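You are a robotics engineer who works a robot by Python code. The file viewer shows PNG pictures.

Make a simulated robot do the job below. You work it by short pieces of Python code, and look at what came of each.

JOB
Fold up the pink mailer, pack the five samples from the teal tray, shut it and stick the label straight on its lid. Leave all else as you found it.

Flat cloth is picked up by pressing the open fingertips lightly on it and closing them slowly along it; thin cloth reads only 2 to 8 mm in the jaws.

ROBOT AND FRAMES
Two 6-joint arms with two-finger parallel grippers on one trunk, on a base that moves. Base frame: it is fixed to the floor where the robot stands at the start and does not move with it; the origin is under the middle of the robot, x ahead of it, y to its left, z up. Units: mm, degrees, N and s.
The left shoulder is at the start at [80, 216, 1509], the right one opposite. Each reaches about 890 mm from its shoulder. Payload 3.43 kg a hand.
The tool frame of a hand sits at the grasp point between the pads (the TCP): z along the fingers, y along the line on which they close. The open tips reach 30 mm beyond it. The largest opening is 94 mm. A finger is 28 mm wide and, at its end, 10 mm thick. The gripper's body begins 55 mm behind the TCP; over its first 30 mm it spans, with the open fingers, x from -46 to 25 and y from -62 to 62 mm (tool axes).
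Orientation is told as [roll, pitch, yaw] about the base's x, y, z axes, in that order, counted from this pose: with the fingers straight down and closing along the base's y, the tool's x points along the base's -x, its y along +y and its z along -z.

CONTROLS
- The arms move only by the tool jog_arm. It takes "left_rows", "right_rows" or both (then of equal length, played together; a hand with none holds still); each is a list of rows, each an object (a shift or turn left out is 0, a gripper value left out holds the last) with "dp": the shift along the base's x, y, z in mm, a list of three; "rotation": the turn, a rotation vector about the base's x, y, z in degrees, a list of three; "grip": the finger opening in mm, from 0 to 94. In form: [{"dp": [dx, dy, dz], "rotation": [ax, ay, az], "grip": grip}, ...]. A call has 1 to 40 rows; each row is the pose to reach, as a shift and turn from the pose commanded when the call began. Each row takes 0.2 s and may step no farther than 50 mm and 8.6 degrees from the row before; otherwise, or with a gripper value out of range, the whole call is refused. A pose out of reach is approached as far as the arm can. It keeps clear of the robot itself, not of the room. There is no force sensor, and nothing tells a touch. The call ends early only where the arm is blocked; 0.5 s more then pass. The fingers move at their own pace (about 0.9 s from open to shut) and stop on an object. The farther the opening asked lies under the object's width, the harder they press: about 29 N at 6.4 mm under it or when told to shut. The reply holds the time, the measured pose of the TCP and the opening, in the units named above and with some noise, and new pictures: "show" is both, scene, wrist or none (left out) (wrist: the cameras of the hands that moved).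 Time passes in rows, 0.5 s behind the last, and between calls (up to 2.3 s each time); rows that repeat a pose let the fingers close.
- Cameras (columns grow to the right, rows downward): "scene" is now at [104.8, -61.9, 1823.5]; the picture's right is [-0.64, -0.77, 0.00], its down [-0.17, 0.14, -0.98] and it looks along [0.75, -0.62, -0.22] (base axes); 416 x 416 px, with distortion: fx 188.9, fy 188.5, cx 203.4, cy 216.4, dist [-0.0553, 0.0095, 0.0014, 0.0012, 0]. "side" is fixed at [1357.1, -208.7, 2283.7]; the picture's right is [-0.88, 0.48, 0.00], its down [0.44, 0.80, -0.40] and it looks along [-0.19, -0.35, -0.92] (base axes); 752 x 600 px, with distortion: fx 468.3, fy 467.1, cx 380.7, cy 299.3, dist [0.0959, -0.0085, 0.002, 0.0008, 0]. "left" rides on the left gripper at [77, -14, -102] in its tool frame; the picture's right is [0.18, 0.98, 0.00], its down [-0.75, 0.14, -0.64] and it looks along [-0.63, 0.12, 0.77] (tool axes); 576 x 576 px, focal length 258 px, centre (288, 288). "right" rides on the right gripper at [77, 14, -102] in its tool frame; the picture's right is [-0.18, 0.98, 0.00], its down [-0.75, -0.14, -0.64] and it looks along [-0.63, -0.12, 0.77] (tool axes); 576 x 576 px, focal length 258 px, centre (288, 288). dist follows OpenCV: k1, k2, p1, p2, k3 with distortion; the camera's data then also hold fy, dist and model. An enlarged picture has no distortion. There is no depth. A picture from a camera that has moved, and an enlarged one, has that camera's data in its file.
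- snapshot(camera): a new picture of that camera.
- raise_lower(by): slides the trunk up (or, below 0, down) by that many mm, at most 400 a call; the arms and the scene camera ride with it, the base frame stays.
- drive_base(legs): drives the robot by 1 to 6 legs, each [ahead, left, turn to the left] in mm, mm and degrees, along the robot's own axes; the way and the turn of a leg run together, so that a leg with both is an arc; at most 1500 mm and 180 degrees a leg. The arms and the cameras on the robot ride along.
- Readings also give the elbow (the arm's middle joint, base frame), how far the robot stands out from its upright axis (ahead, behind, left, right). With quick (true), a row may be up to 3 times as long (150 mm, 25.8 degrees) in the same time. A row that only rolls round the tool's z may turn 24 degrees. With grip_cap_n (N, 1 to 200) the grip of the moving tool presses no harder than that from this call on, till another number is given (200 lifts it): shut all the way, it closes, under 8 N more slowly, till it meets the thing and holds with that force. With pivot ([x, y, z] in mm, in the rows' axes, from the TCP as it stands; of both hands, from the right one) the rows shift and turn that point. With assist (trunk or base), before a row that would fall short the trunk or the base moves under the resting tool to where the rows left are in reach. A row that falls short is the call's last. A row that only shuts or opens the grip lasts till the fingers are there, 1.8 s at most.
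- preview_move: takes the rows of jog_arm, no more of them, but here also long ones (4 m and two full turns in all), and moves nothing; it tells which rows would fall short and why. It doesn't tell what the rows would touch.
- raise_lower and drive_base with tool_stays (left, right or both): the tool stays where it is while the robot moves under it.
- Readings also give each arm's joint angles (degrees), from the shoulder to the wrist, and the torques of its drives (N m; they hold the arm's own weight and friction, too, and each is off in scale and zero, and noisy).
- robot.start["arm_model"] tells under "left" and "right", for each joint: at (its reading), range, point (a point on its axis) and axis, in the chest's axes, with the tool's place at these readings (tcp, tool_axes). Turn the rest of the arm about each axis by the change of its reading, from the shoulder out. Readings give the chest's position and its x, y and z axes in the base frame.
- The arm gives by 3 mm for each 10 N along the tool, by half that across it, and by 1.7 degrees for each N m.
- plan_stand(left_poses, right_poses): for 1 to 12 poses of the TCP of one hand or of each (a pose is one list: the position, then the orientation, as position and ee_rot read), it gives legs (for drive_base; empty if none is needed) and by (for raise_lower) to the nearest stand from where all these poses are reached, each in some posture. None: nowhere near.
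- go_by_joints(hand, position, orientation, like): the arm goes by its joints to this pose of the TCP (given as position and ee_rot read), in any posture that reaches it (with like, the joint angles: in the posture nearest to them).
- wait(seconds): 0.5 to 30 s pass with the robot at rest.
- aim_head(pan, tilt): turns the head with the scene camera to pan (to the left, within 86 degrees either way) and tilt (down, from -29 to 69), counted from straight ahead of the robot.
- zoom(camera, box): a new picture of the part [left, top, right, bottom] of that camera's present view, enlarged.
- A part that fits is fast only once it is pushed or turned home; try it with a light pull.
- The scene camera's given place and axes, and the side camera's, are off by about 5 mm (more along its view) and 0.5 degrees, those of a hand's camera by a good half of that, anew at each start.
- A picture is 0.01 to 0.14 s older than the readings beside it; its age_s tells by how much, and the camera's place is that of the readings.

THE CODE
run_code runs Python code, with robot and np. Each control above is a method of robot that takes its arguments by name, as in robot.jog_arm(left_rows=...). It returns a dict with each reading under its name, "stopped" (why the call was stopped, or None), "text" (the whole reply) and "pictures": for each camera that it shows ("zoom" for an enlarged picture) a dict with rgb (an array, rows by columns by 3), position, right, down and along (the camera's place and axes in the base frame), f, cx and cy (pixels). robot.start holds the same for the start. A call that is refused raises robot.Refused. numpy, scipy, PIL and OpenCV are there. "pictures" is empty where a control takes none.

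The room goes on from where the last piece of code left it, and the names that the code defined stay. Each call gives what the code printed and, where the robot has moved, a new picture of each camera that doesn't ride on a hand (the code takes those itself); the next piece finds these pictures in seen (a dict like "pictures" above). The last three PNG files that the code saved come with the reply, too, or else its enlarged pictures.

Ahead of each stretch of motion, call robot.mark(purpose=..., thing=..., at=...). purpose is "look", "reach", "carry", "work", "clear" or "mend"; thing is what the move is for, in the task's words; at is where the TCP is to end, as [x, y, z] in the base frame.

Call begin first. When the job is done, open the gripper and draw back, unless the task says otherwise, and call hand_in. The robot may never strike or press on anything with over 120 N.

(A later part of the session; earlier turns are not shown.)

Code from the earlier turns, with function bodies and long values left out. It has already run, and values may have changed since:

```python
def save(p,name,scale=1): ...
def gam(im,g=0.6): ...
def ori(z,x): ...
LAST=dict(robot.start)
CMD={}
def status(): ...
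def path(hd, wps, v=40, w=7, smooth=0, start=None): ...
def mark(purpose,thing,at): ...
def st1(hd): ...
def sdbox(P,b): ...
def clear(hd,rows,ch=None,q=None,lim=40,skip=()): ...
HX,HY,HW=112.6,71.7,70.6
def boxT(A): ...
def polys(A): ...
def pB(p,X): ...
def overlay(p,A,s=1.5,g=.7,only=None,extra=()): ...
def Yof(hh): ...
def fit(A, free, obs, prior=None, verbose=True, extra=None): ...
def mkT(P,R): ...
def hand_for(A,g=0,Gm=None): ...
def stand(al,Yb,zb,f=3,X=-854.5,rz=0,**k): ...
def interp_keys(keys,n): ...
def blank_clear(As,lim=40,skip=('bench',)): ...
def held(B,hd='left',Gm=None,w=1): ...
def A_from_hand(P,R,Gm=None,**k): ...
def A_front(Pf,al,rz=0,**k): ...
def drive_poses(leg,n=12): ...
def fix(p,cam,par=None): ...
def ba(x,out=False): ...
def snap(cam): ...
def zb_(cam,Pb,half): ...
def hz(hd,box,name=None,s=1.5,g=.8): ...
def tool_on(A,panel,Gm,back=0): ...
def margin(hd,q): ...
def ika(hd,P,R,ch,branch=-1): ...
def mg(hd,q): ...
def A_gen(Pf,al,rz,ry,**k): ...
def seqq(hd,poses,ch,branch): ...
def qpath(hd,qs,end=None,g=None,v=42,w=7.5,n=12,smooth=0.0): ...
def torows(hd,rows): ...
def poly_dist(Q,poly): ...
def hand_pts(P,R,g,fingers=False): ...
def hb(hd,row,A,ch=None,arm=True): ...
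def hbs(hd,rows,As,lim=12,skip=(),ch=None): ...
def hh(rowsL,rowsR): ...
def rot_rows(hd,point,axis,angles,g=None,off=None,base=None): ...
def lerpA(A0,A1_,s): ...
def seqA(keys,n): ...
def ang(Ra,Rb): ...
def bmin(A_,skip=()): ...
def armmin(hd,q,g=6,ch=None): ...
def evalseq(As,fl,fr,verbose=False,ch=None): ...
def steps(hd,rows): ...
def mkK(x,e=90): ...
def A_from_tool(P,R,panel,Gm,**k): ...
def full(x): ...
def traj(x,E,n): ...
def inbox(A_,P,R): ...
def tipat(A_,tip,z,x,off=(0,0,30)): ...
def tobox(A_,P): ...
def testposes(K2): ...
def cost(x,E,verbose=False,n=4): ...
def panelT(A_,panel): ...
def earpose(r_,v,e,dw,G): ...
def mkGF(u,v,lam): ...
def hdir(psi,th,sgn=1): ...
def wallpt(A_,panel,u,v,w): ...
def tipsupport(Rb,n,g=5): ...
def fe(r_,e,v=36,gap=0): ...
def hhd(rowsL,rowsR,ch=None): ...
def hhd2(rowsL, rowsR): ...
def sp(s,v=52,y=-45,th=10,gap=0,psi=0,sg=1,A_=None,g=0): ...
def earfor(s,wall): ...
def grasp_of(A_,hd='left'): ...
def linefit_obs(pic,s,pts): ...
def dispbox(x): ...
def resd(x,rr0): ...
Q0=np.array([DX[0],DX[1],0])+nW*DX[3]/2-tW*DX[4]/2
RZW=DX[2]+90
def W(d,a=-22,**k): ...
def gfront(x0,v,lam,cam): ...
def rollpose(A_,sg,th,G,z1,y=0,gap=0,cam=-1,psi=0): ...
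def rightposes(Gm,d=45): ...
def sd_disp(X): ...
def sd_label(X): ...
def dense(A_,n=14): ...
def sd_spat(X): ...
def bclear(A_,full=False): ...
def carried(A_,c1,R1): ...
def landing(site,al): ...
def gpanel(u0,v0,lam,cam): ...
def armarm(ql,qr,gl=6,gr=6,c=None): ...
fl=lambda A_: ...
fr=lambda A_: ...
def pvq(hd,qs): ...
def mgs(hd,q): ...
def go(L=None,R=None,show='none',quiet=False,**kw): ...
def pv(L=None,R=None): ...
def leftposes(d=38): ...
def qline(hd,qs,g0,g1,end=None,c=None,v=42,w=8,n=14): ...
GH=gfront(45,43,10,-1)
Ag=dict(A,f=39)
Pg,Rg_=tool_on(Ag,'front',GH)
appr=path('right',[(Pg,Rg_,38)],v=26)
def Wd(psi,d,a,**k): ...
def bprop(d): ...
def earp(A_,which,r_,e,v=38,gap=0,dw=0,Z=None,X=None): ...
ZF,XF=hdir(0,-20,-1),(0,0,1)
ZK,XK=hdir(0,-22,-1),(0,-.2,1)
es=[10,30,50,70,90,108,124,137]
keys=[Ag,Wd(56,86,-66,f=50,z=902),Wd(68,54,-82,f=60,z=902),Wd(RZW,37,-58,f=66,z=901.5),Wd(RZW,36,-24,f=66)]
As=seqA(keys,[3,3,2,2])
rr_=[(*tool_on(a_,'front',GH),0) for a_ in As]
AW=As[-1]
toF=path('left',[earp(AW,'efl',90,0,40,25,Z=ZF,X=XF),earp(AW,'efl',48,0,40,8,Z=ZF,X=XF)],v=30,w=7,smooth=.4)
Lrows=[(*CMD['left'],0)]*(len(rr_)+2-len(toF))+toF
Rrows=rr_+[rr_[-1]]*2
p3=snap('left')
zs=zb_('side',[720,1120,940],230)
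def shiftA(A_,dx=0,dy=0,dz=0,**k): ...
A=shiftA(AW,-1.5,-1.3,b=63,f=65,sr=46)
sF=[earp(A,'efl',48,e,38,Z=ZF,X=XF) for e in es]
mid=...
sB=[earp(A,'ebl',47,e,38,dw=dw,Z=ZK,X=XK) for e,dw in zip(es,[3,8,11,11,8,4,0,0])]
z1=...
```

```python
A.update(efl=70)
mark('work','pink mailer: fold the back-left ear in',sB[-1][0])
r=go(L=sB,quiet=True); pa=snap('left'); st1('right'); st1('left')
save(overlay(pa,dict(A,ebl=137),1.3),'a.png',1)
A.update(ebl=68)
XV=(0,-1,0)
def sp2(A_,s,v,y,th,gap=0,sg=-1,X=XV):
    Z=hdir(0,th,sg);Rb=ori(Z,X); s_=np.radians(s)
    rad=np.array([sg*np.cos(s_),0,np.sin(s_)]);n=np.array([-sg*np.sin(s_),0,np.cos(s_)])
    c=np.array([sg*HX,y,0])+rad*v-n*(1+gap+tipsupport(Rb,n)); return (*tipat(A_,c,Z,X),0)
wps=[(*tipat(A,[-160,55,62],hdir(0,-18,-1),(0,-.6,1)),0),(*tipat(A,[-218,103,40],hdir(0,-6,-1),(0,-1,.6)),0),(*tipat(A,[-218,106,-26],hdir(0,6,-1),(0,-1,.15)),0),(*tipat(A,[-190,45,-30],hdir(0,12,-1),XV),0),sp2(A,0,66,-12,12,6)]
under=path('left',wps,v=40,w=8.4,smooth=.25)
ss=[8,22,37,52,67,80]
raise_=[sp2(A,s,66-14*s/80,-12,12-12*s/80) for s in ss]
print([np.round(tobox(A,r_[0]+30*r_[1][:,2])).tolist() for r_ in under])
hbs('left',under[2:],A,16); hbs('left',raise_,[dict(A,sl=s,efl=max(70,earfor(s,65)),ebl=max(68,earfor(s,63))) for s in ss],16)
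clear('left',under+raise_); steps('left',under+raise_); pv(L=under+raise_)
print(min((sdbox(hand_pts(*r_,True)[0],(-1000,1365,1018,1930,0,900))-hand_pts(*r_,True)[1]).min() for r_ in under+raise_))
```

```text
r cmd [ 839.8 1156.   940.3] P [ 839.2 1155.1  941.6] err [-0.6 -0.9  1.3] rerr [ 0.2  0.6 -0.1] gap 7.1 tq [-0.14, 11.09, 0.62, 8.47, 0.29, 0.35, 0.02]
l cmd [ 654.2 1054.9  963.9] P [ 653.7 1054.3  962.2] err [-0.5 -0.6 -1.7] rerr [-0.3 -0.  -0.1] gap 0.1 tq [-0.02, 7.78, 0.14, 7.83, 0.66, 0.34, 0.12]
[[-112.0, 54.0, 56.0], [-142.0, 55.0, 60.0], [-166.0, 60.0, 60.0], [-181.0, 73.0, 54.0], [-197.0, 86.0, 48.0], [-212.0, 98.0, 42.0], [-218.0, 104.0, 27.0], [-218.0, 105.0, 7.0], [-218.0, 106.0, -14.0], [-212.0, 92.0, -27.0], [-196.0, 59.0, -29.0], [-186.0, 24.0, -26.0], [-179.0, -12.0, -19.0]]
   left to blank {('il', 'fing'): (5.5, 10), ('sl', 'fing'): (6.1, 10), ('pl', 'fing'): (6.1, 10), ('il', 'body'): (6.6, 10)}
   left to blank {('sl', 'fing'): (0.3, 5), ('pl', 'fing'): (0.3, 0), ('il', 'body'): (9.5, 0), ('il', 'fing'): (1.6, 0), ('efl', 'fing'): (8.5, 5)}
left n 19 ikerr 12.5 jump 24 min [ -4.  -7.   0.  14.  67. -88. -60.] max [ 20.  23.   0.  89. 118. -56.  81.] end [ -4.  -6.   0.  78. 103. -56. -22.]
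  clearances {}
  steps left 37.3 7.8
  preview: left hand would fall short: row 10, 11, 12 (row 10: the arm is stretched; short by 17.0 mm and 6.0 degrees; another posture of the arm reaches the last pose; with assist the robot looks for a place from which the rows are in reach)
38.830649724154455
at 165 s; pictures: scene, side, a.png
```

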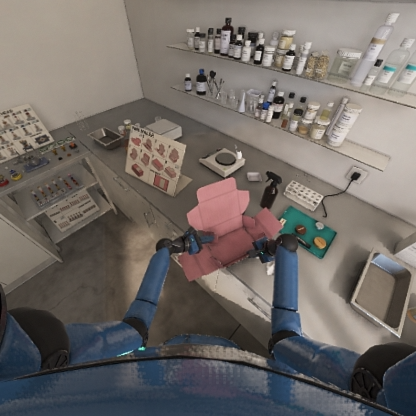

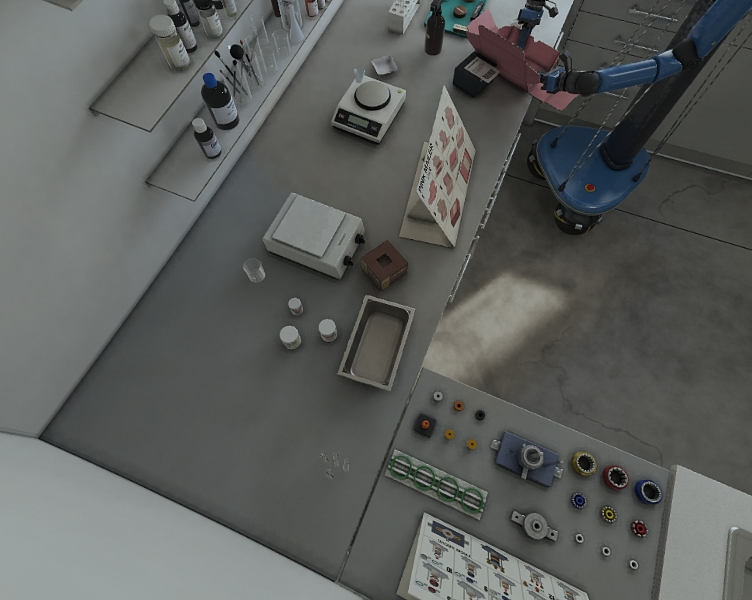

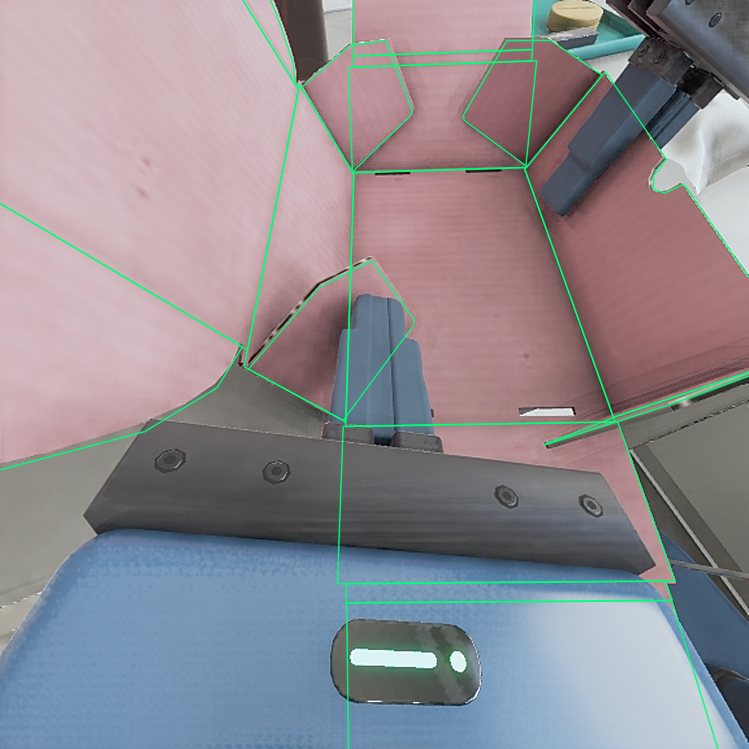

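```python
wps=[(*tipat(A,[-160,52,62],hdir(0,-18,-1),(0,-.7,1)),0),(*tipat(A,[-212,98,42],hdir(0,-8,-1),(0,-1,.55)),0),(*tipat(A,[-212,101,-25],hdir(0,-2,-1),(0,-1,.2)),0),(*tipat(A,[-200,40,-27],hdir(0,2,-1),XV),0),sp2(A,0,68,-15,9,6)]
under=path('left',wps,v=40,w=8.4,smooth=.2)
raise_=[sp2(A,s,68-16*s/80,-15,10-10*s/80) for s in ss]
print([np.round(tobox(A,r_[0]+30*r_[1][:,2])).tolist() for r_ in under])
hbs('left',under[2:],A,16); hbs('left',raise_,[dict(A,sl=s,efl=max(70,earfor(s,65)),ebl=max(68,earfor(s,63))) for s in ss],16)
clear('left',under+raise_); steps('left',under+raise_); pv(L=under+raise_)
```

```text
[[-107.0, 53.0, 55.0], [-133.0, 53.0, 58.0], [-157.0, 53.0, 61.0], [-174.0, 65.0, 57.0], [-189.0, 78.0, 51.0], [-204.0, 91.0, 45.0], [-212.0, 99.0, 27.0], [-212.0, 100.0, -2.0], [-210.0, 93.0, -25.0], [-203.0, 57.0, -26.0], [-193.0, 20.0, -24.0], [-181.0, -15.0, -19.0]]
   left to blank {('il', 'fing'): (4.6, 9), ('sl', 'fing'): (6.2, 9), ('pl', 'fing'): (6.0, 9), ('il', 'body'): (5.1, 9)}
   left to blank {('sl', 'fing'): (0.3, 5), ('pl', 'fing'): (0.3, 0), ('il', 'body'): (8.5, 0), ('il', 'fing'): (1.0, 0), ('efl', 'fing'): (8.4, 5)}
left n 18 ikerr 0.0 jump 18 min [ -5.  -7.   0.  39.  67. -78. -48.] max [ 18.  13.   0.  91. 115. -56.  81.] end [ -5.  -7.   0.  78. 103. -56. -22.]
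  clearances {}
  steps left 37.8 7.9
  preview: every row is in reach
at 165 s; pictures: scene, side
```

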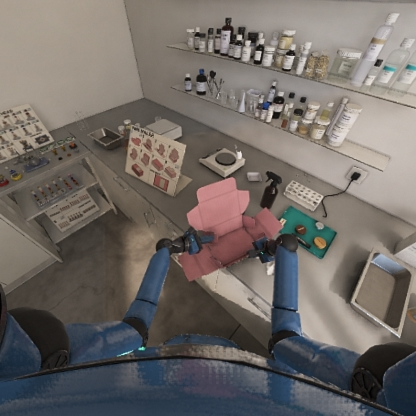

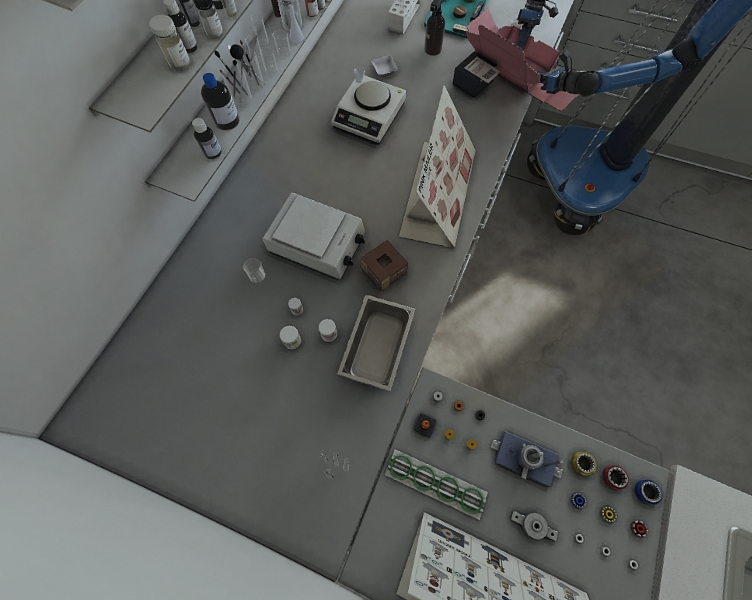

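```python
mark('reach','pink mailer: left side wall',under[-1][0])
r=go(L=under,quiet=True)
if not r['stopped']:
    mark('work','pink mailer: raise the left side wall',raise_[-1][0])
    r=go(L=raise_)
A.update(sl=80,efl=84,ebl=84)
z1=zb_('scene',[720,1090,950],250); save(overlay(z1,A,2.4),'a.png',1)
p4=snap('right'); save(overlay(p4,A,1.5),'b.png',1)
zs=zb_('side',[720,1100,950],220); save(overlay(zs,A,1.5),'c.png',1)
```

```text
t 169.7 chest [1016.4  635.8 1450.4] head 38.95
left P [704.5 990.8 951.1] err [-0.4  0.4 -0.6] rerr [ 0.2 -0.2  0.3] z [0.32, 0.95, 0.0] x [0.95, -0.32, 0.0] gap 0.1 q [-4.0, -7.0, 0.0, 78.0, 103.0, -56.0, -23.0] tq [0.68, 5.58, 0.02, 7.25, 0.71, -0.65, 0.06]
right P [ 839.4 1155.5  941.6] err [-0.4 -0.5  1.3] rerr [0.2 0.6 0. ] z [-0.45, -0.03, -0.89] x [-0.26, -0.95, 0.16] gap 7.1 q [7.0, 5.0, 0.0, 98.0, 23.0, -89.0, 51.0] tq [-0.57, 10.22, 0.68, 8.89, 0.56, 0.19, 0.08]
at 170 s; pictures: scene, side, a.png, b.png, c.png
```

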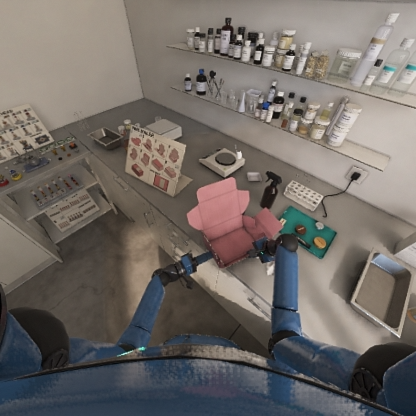

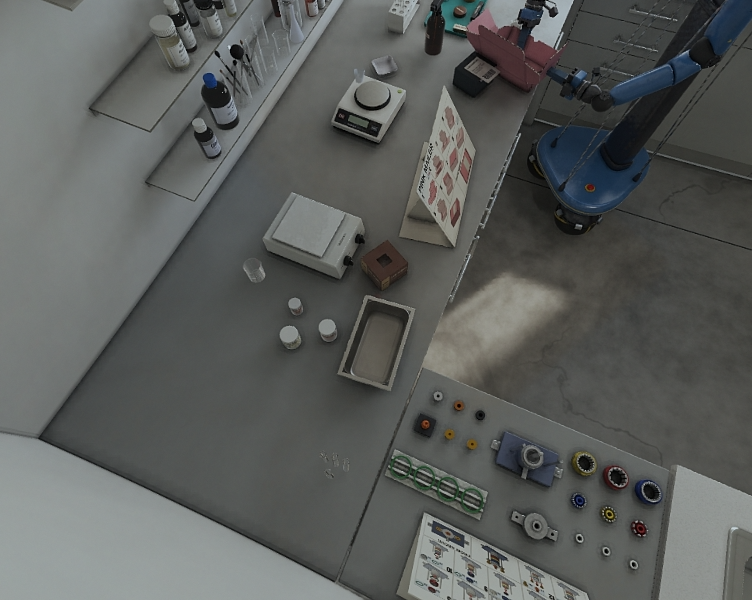

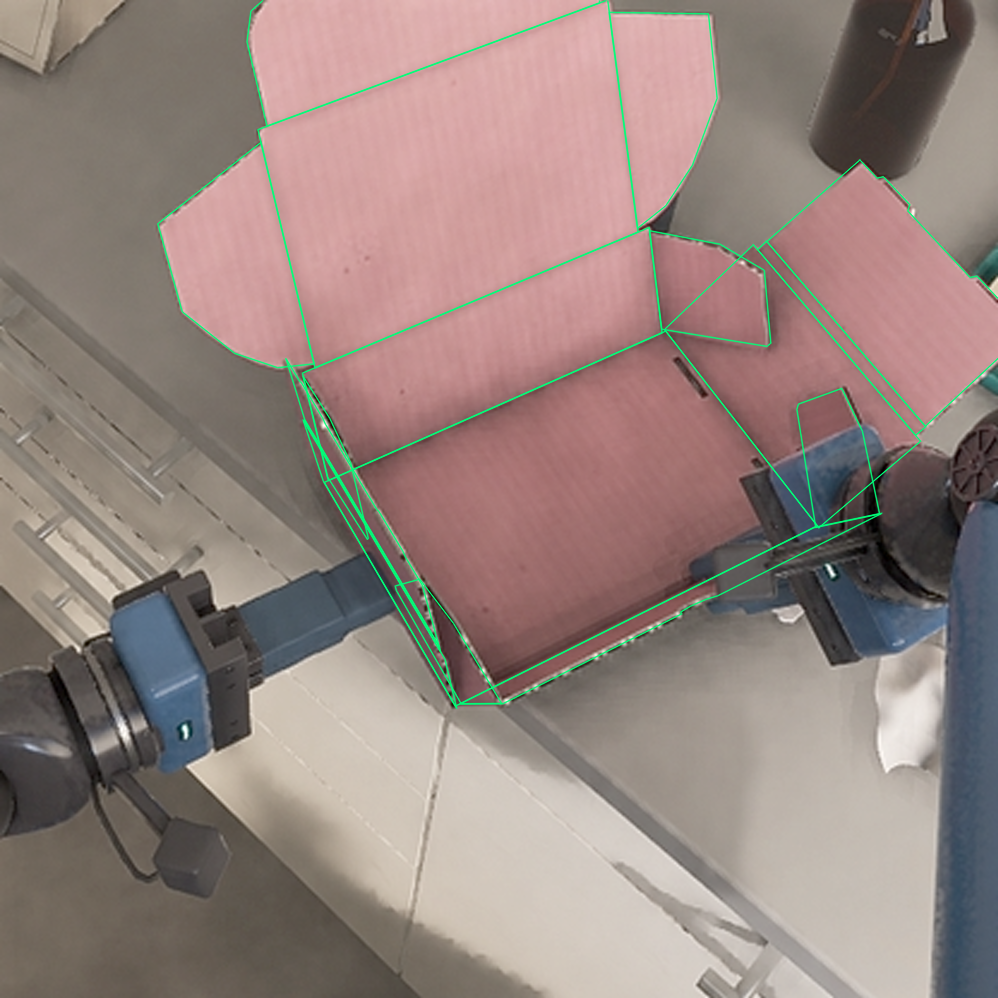

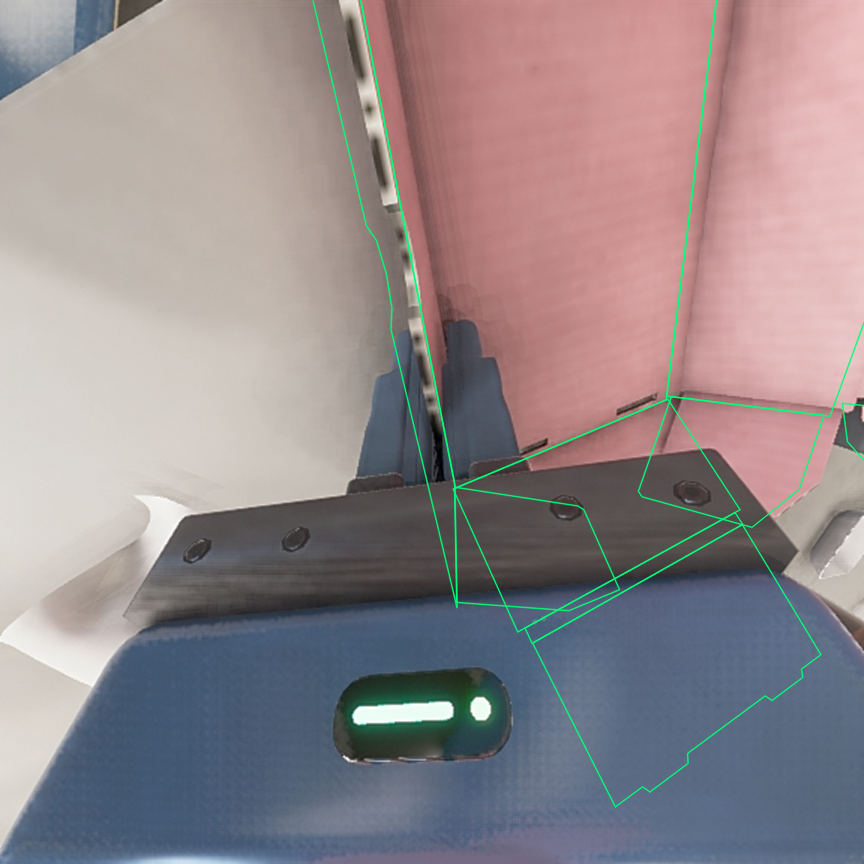

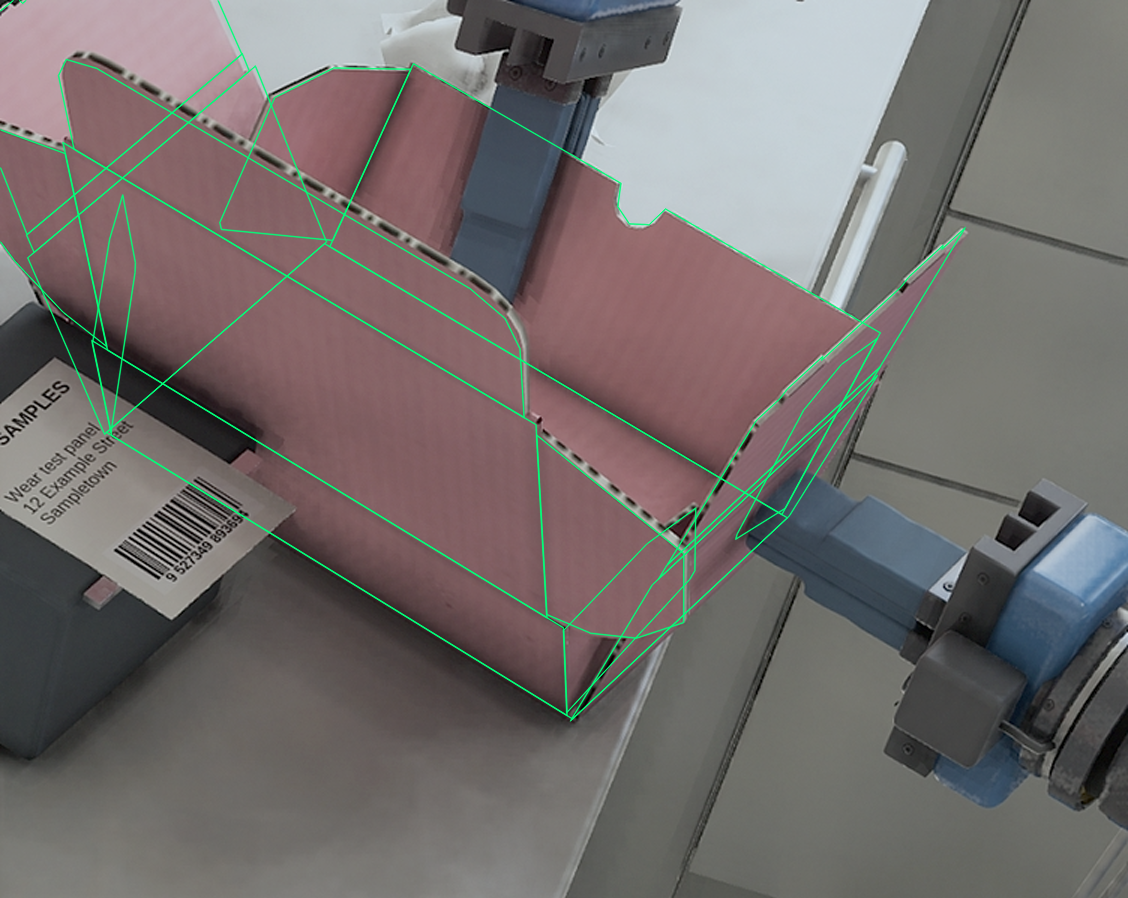

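```python
AU=Wd(RZW,2.5,-24,f=88); As=seqA([dict(AW),AU],[6])
rr_=[(*tool_on(a_,'front',GH),0) for a_ in As]
Aact=[shiftA(a_,-1.5,-1.3) for a_ in As]
Ll=[]
for i,a_ in enumerate(Aact):
    t=(i+1)/6; G=[20,40,56,62,62,62][i]; Geff=62*min(1,max(0,(i)/4))
    P,R,_=rollpose(a_,-1,-6*t,Geff,52+2*t,y=-15+13*t,gap=9-4.5*t); Ll.append((P,R,G))
AUa=dict(Aact[-1],b=87,f=87,sl=85,efl=88,ebl=88,sr=46,efr=85,ebr=85)
hbs('left',Ll[-1:],AUa,20); clear('left',Ll); clear('right',rr_); hhd2(Ll,rr_); steps('left',Ll); steps('right',rr_)
if pv(Ll,rr_):
    mark('work','pink mailer: bring front and back walls upright',rr_[-1][0])
    r=go(L=Ll,R=rr_); A=AUa
    z1=zb_('scene',[700,1110,950],250); save(overlay(z1,A,2.4),'a.png',1)
    p3=snap('left'); save(overlay(p3,A,1.5),'b.png',1)
    zs=zb_('side',[700,1140,950],220); save(overlay(zs,A,1.5),'c.png',1)
```

```text
left to blank {('efl', 'fing'): (4.3, 0), ('ebl', 'fing'): (4.3, 0), ('sl', 'fing'): (-0.3, 0), ('pl', 'fing'): (17.7, 0), ('il', 'fing'): (0.9, 0)}
left n 6 ikerr 0.0 jump 2 min [ -4.  -5.   0.  74. 104. -62. -23.] max [ -0.  -1.   0.  77. 107. -57. -21.] end [ -0.  -1.   0.  74. 107. -62. -23.]
  clearances {}
right n 6 ikerr 0.0 jump 5 min [  -2.    8.    0.   77.   10. -103.   54.] max [  5.  22.   0.  95.  20. -92.  62.] end [  -2.   22.    0.   77.   10. -103.   62.]
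  clearances {'tissue': (35, 'hand', 0)}
   L-R {}
  steps left 10.8 1.0
  steps right 8.3 3.7
  preview: every row is in reach
t 171.6 chest [1016.8  635.7 1450.4] head 38.96
left P [ 661.3 1007.5  981.5] err [-0.7 -1.1 -1.2] rerr [-0.  -0.   0.1] z [0.33, 0.94, 0.1] x [0.94, -0.33, 0.0] gap 62.2 q [0.0, -1.0, 0.0, 74.0, 107.0, -62.0, -23.0] tq [-0.05, 5.81, -0.12, 7.23, 0.63, -0.31, 0.16]
right P [ 794.7 1171.5  944.4] err [ 1.7 -0.8  0.4] rerr [-0.   0.5 -0.1] z [-0.1, -0.15, -0.98] x [-0.32, -0.93, 0.18] gap 7.1 q [-2.0, 22.0, 0.0, 78.0, 10.0, -103.0, 62.0] tq [-1.95, 15.66, 0.55, 8.79, 0.8, 0.01, 0.04]
at 172 s; pictures: scene, side, a.png, b.png, c.png
```

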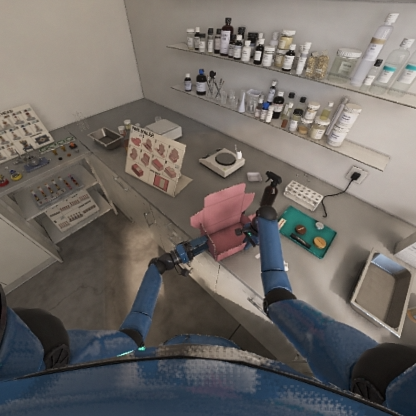

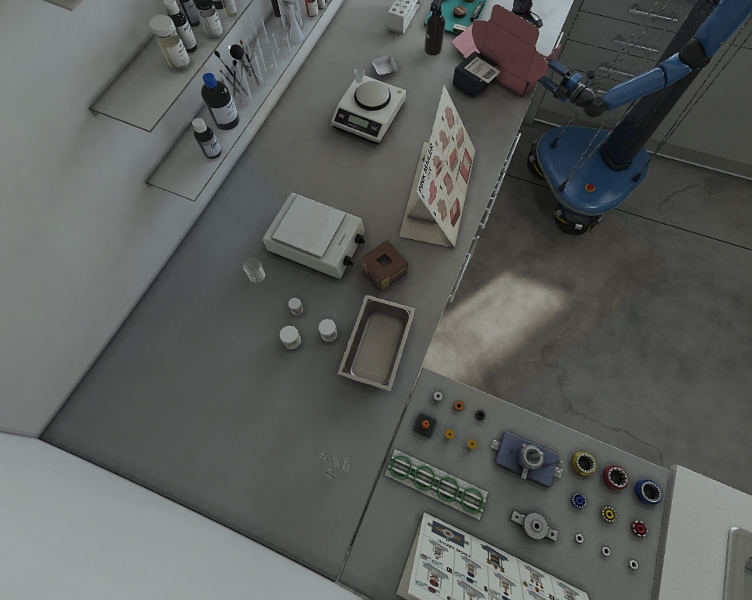

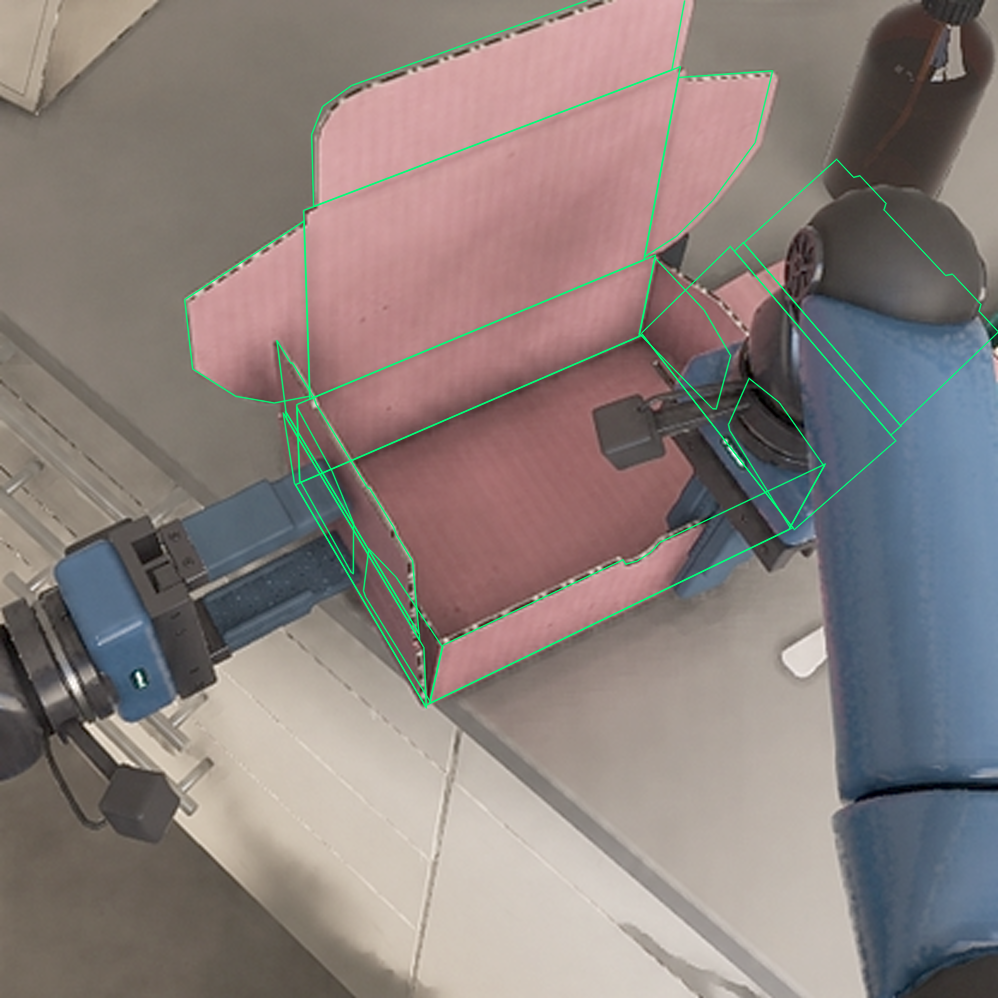

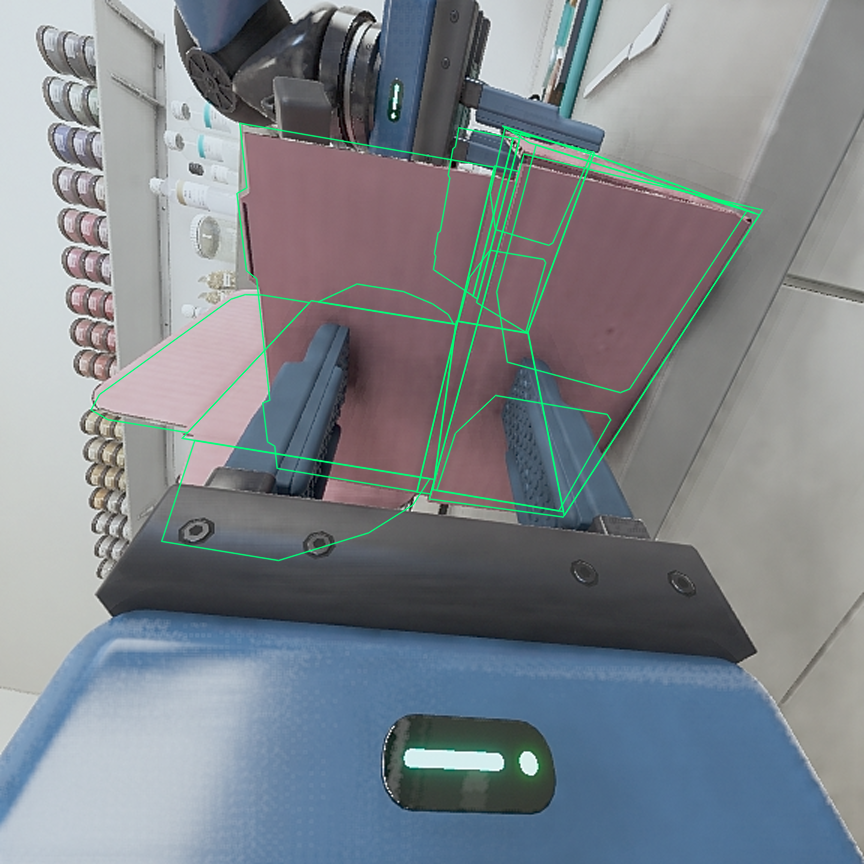

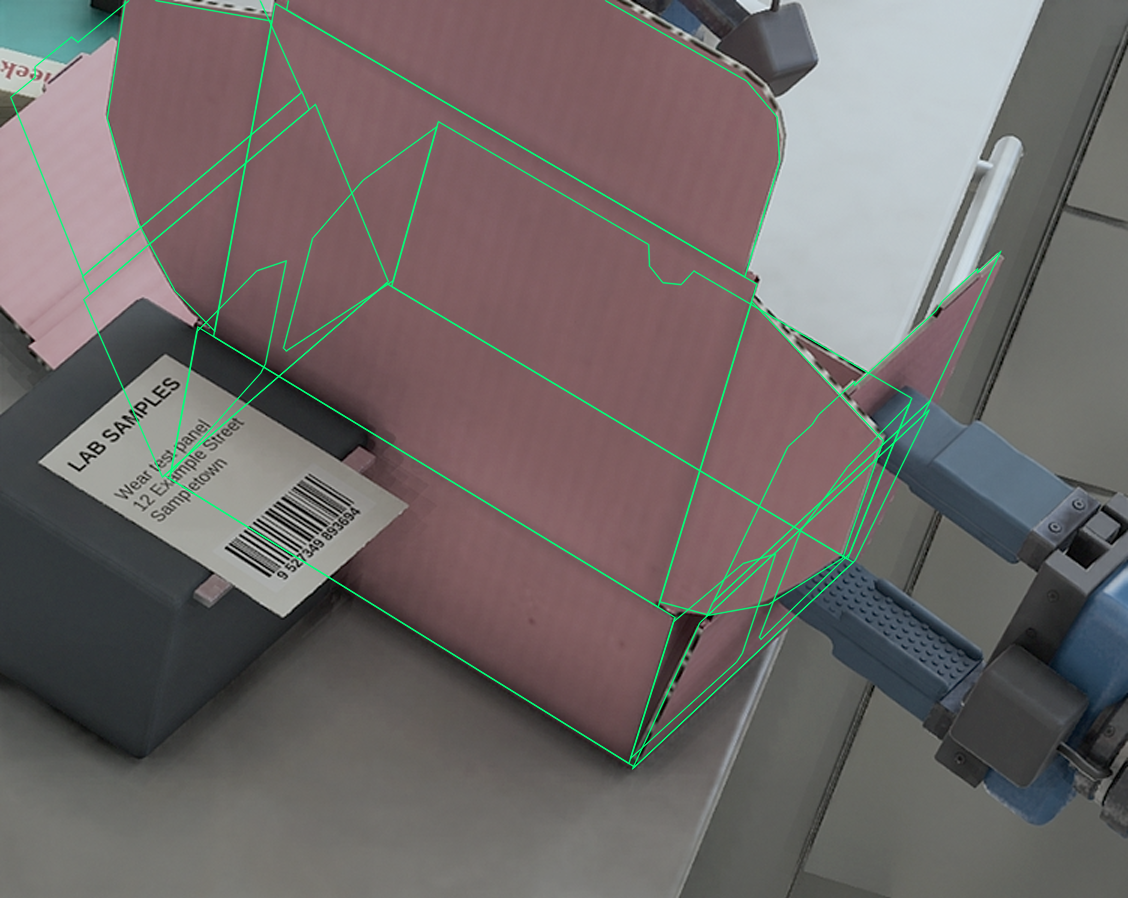

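```python
A.update(sr=15,efr=68,ebr=62)
def Gof(th,L=44.5,hh_=18.5): t=np.radians(th); return hh_*np.cos(t)+np.sqrt(L*L-(hh_*np.sin(t))**2)
ths=list(np.linspace(-6,90,13)[1:])
roll1=[rollpose(A,-1,th,Gof(th)+4*max(0,th)/90,54,y=-2,gap=max(.8,4.5-1.3*(i+1))) for i,th in enumerate(ths)]
def phi_of(th): t=np.radians(th);G=Gof(th); return np.degrees(np.arctan2(G*np.sin(t),G*np.cos(t)-18.5))
As=[dict(A,sl=89,pl=phi_of(th)/2,il=phi_of(th)/2) for th in ths]
print([round(r_[2]) for r_ in roll1]); hbs('left',roll1,As,15); clear('left',roll1); hhd2(roll1,[(*CMD['right'],0)]); steps('left',roll1)
if pv(L=roll1):
    mark('work','pink mailer: roll the left inner wall over',roll1[-1][0])
    r=go(L=roll1); A=As[-1]
    z1=zb_('scene',[690,1090,960],170); save(overlay(z1,A,2.2),'a.png',1)
    p3=snap('left'); save(overlay(p3,A,1.5),'b.png',1)
    zs=zb_('side',[670,1080,950],150); save(gam(zs,.7),'c.png',1.3)
```

```text
[63, 63, 63, 62, 60, 58, 56, 54, 52, 49, 47, 44]
   left to blank {('efl', 'fing'): (1.4, 11), ('ebl', 'fing'): (1.8, 11), ('sl', 'fing'): (-0.4, 11), ('il', 'fing'): (-4.4, 11), ('pl', 'fing'): (0.0, 11)}
left n 12 ikerr 0.0 jump 13 min [ -26.   -3.    0.   77.    0. -105.  -11.] max [ -1.  27.   0. 100.  94. -56.  58.] end [ -26.   27.    0.   77.    0. -105.   58.]
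  clearances {}
   L-R {('body', 'cam'): (26, 11), ('cam', 'cam'): (24, 11)}
  steps left 7.3 8.0
  preview: every row is in reach
t 174.3 chest [1018.1  637.1 1449.8] head 38.96
left P [ 681.1 1064.1  985.7] err [-0.3 -0.3  0.7] rerr [0.2 0.2 0.1] z [-0.0, 0.0, -1.0] x [0.94, -0.33, -0.0] gap 44.4 q [-26.0, 27.0, 0.0, 78.0, -0.0, -104.0, 58.0] tq [0.39, 11.12, -0.05, 6.29, -0.01, -0.04, 0.14]
right P [ 794.8 1171.2  944.3] err [ 1.7 -1.1  0.3] rerr [-0.1  0.6 -0.1] z [-0.1, -0.15, -0.98] x [-0.32, -0.93, 0.18] gap 7.1 q [-2.0, 22.0, 0.0, 78.0, 10.0, -103.0, 62.0] tq [-0.61, 16.66, 0.55, 7.95, 0.79, 0.2, -0.1]
at 174 s; pictures: scene, side, a.png, b.png, c.png
```

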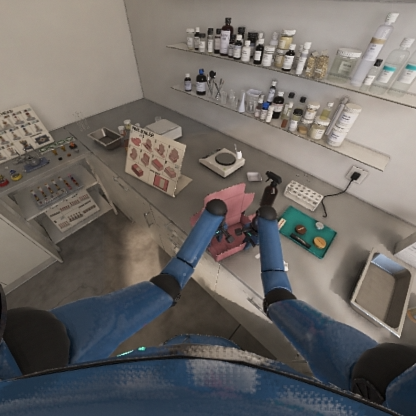

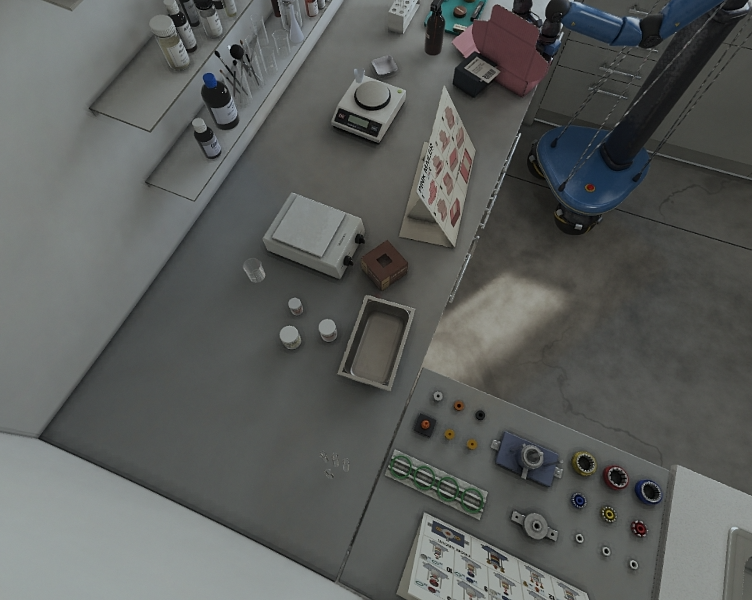

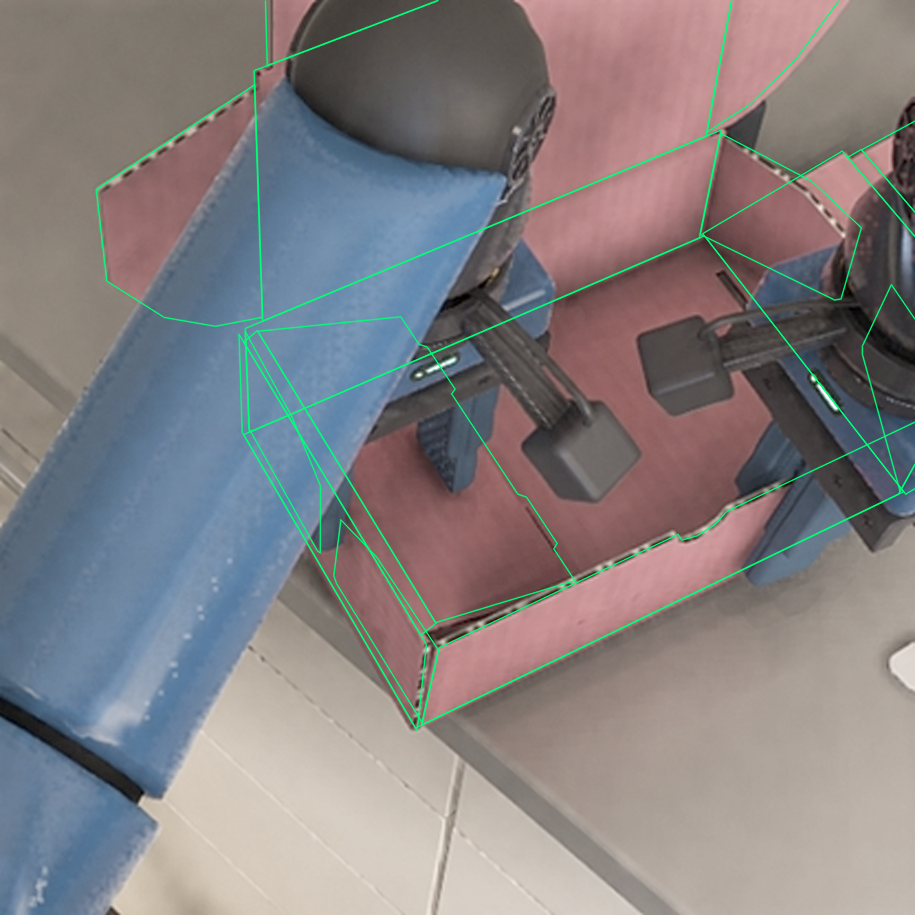

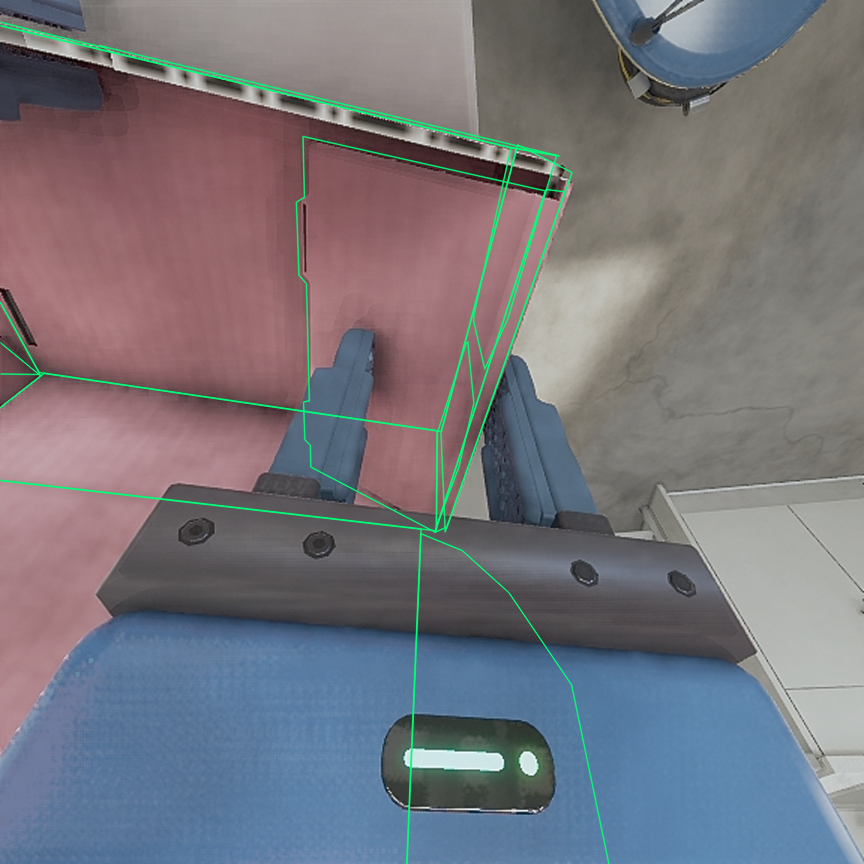

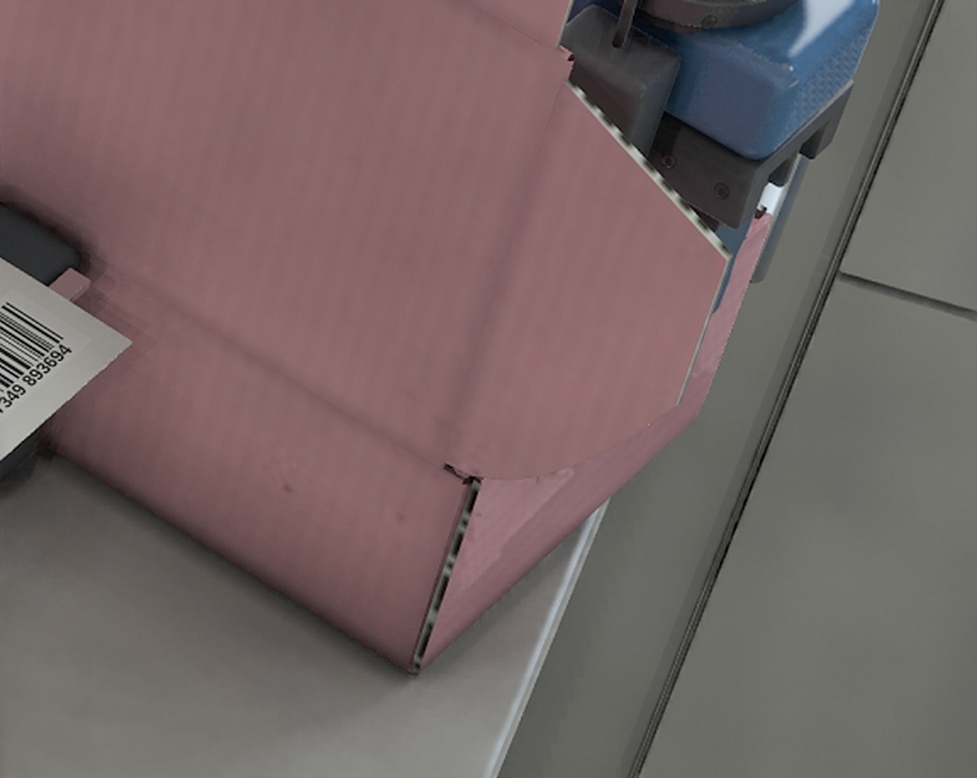

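```python
def tent(A_,sg,phi,L=45,y=-2,gap=2.8,dz=0,cam=-1):
    f_=np.radians(phi); xt=-109.5+L*np.sin(f_); z=72.5+L*np.cos(f_)+dz; G=xt+HX+1+gap
    return rollpose(A_,sg,90,G,z,y=y,gap=gap,cam=cam)
rows=[tent(A,-1,p_,L=L_) for p_,L_ in((123,45),(131,46),(139,47),(147,48),(155,50),(162,52),(168,54),(173,56))]
P,R,G=rollpose(A,-1,90,13,15,y=-2,gap=2.6); rows+=[(P,R,11),(P,R,0)]
print([(round(r_[2]),round(r_[0][2]-930)) for r_ in rows]); clear('left',rows); hhd2(rows,[(*CMD['right'],0)])
mark('work','pink mailer: press the left inner wall out against the ears',rows[-1][0])
r=go(L=rows); print([l for l in r['text'].split('\n') if ':' not in l or 'click' in l.lower() or 'hear' in l.lower() or 'sound' in l.lower()]); print([k for k in r.keys()])
A.update(sl=90,pl=90,il=90,efl=90,ebl=90)
z1=zb_('scene',[690,1090,960],170); save(overlay(z1,A,2.2),'a.png',1)
p3=snap('left'); save(gam(p3,.7),'b.png',1.5)
zl=hz('left',[250,60,450,260]); save(gam(zl,.7),'c.png',1.5)
```

```text
[(45, 49), (42, 43), (38, 38), (33, 33), (28, 28), (23, 24), (18, 21), (14, 18), (11, 16), (0, 16)]
left n 10 ikerr 0.0 jump 1 min [ -26.   24.    0.   76.    0. -104.   56.] max [ -25.   27.    0.   77.    0. -100.   57.] end [ -25.   24.    0.   76.    0. -100.   56.]
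  clearances {}
   L-R {('body', 'cam'): (27, 0), ('cam', 'cam'): (24, 0)}
STOPPED stopped in row 10 (left hand): the arm was blocked; the commanded pose is now the measured one
time_s: 176.7
left_position: [109.0, -1246.7, 977.4]
left_ee_rot: [-1.3, -0.3, 18.0]
left_finger_gap: 15.3
left_joint angles: [-24.5, 24.8, 0.0, 79.7, 0.6, -103.3, 56.0]
left_joint torques: [1.07, 10.41, 0.13, 4.56, -0.06, 0.68, 0.08]
left_elbow: [-141.5, -1048.6, 1136.2]
right_position: [88.0, -1413.2, 944.3]
right_ee_rot: [2.4, 10.0, -71.7]
right_finger_gap: 7.1
right_joint angles: [-2.0, 22.3, 0.0, 77.4, 10.2, -102.5, 62.5]
right_joint torques: [-1.86, 16.03, 0.53, 8.13, 0.62, 0.03, -0.01]
right_elbow: [-219.1, -1387.8, 1128.7]
left joints allow a turn about the tool's z of: [220.0, -110.0]
trunk travel left (down, up): [-783.0, 57.0]
robot x, y, heading: [-414.2, -1123.1, -13.7]
stands out: [617.0, 402.0, 340.0, 321.0]
chest position: [-418.1, -1125.0, 1449.8]
chest axes: [[0.9729, -0.2311, 0.002], [0.2311, 0.9729, -0.0001], [-0.002, 0.0006, 1.0]]
head pan, tilt: [5.0, 51.9]
stopped in row 10 (left hand): the arm was blocked; the commanded pose is now the measured one
t 176.7 chest [1018.8  634.4 1449.8] head 38.94
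left P [ 676.1 1053.1  977.4] err [ 0.5  5.2 31.4] rerr [ 1.3 -0.2 -0.5] z [0.0, 0.02, -1.0] x [0.94, -0.34, -0.01] gap 15.3 q [-24.0, 25.0, 0.0, 80.0, 1.0, -103.0, 56.0] tq [1.07, 10.41, 0.13, 4.56, -0.06, 0.68, 0.08]
right P [ 794.6 1172.   944.3] err [ 1.5 -0.3  0.3] rerr [ 0.1  0.3 -0.6] z [-0.1, -0.15, -0.98] x [-0.33, -0.93, 0.17] gap 7.1 q [-2.0, 22.0, 0.0, 77.0, 10.0, -102.0, 62.0] tq [-1.86, 16.03, 0.53, 8.13, 0.62, 0.03, -0.01]
SHORT ['stopped in row 10 (left hand): the arm was blocked; the commanded pose is now the measured one']
[]
['stopped', 'text', 'time_s', 'left_position', 'left_ee_rot', 'left_finger_gap', 'left_joint angles', 'left_joint torques', 'left_elbow', 'right_position', 'right_ee_rot', 'right_finger_gap', 'right_joint angles', 'right_joint torques', 'right_elbow', "left joints allow a turn about the tool's z of", 'trunk travel left (down, up)', 'robot x, y, heading', 'stands out', 'chest position', 'chest axes', 'head pan, tilt', 'stopped in row 10 (left hand)', 'pictures']
at 177 s; pictures: scene, side, a.png, b.png, c.png
```

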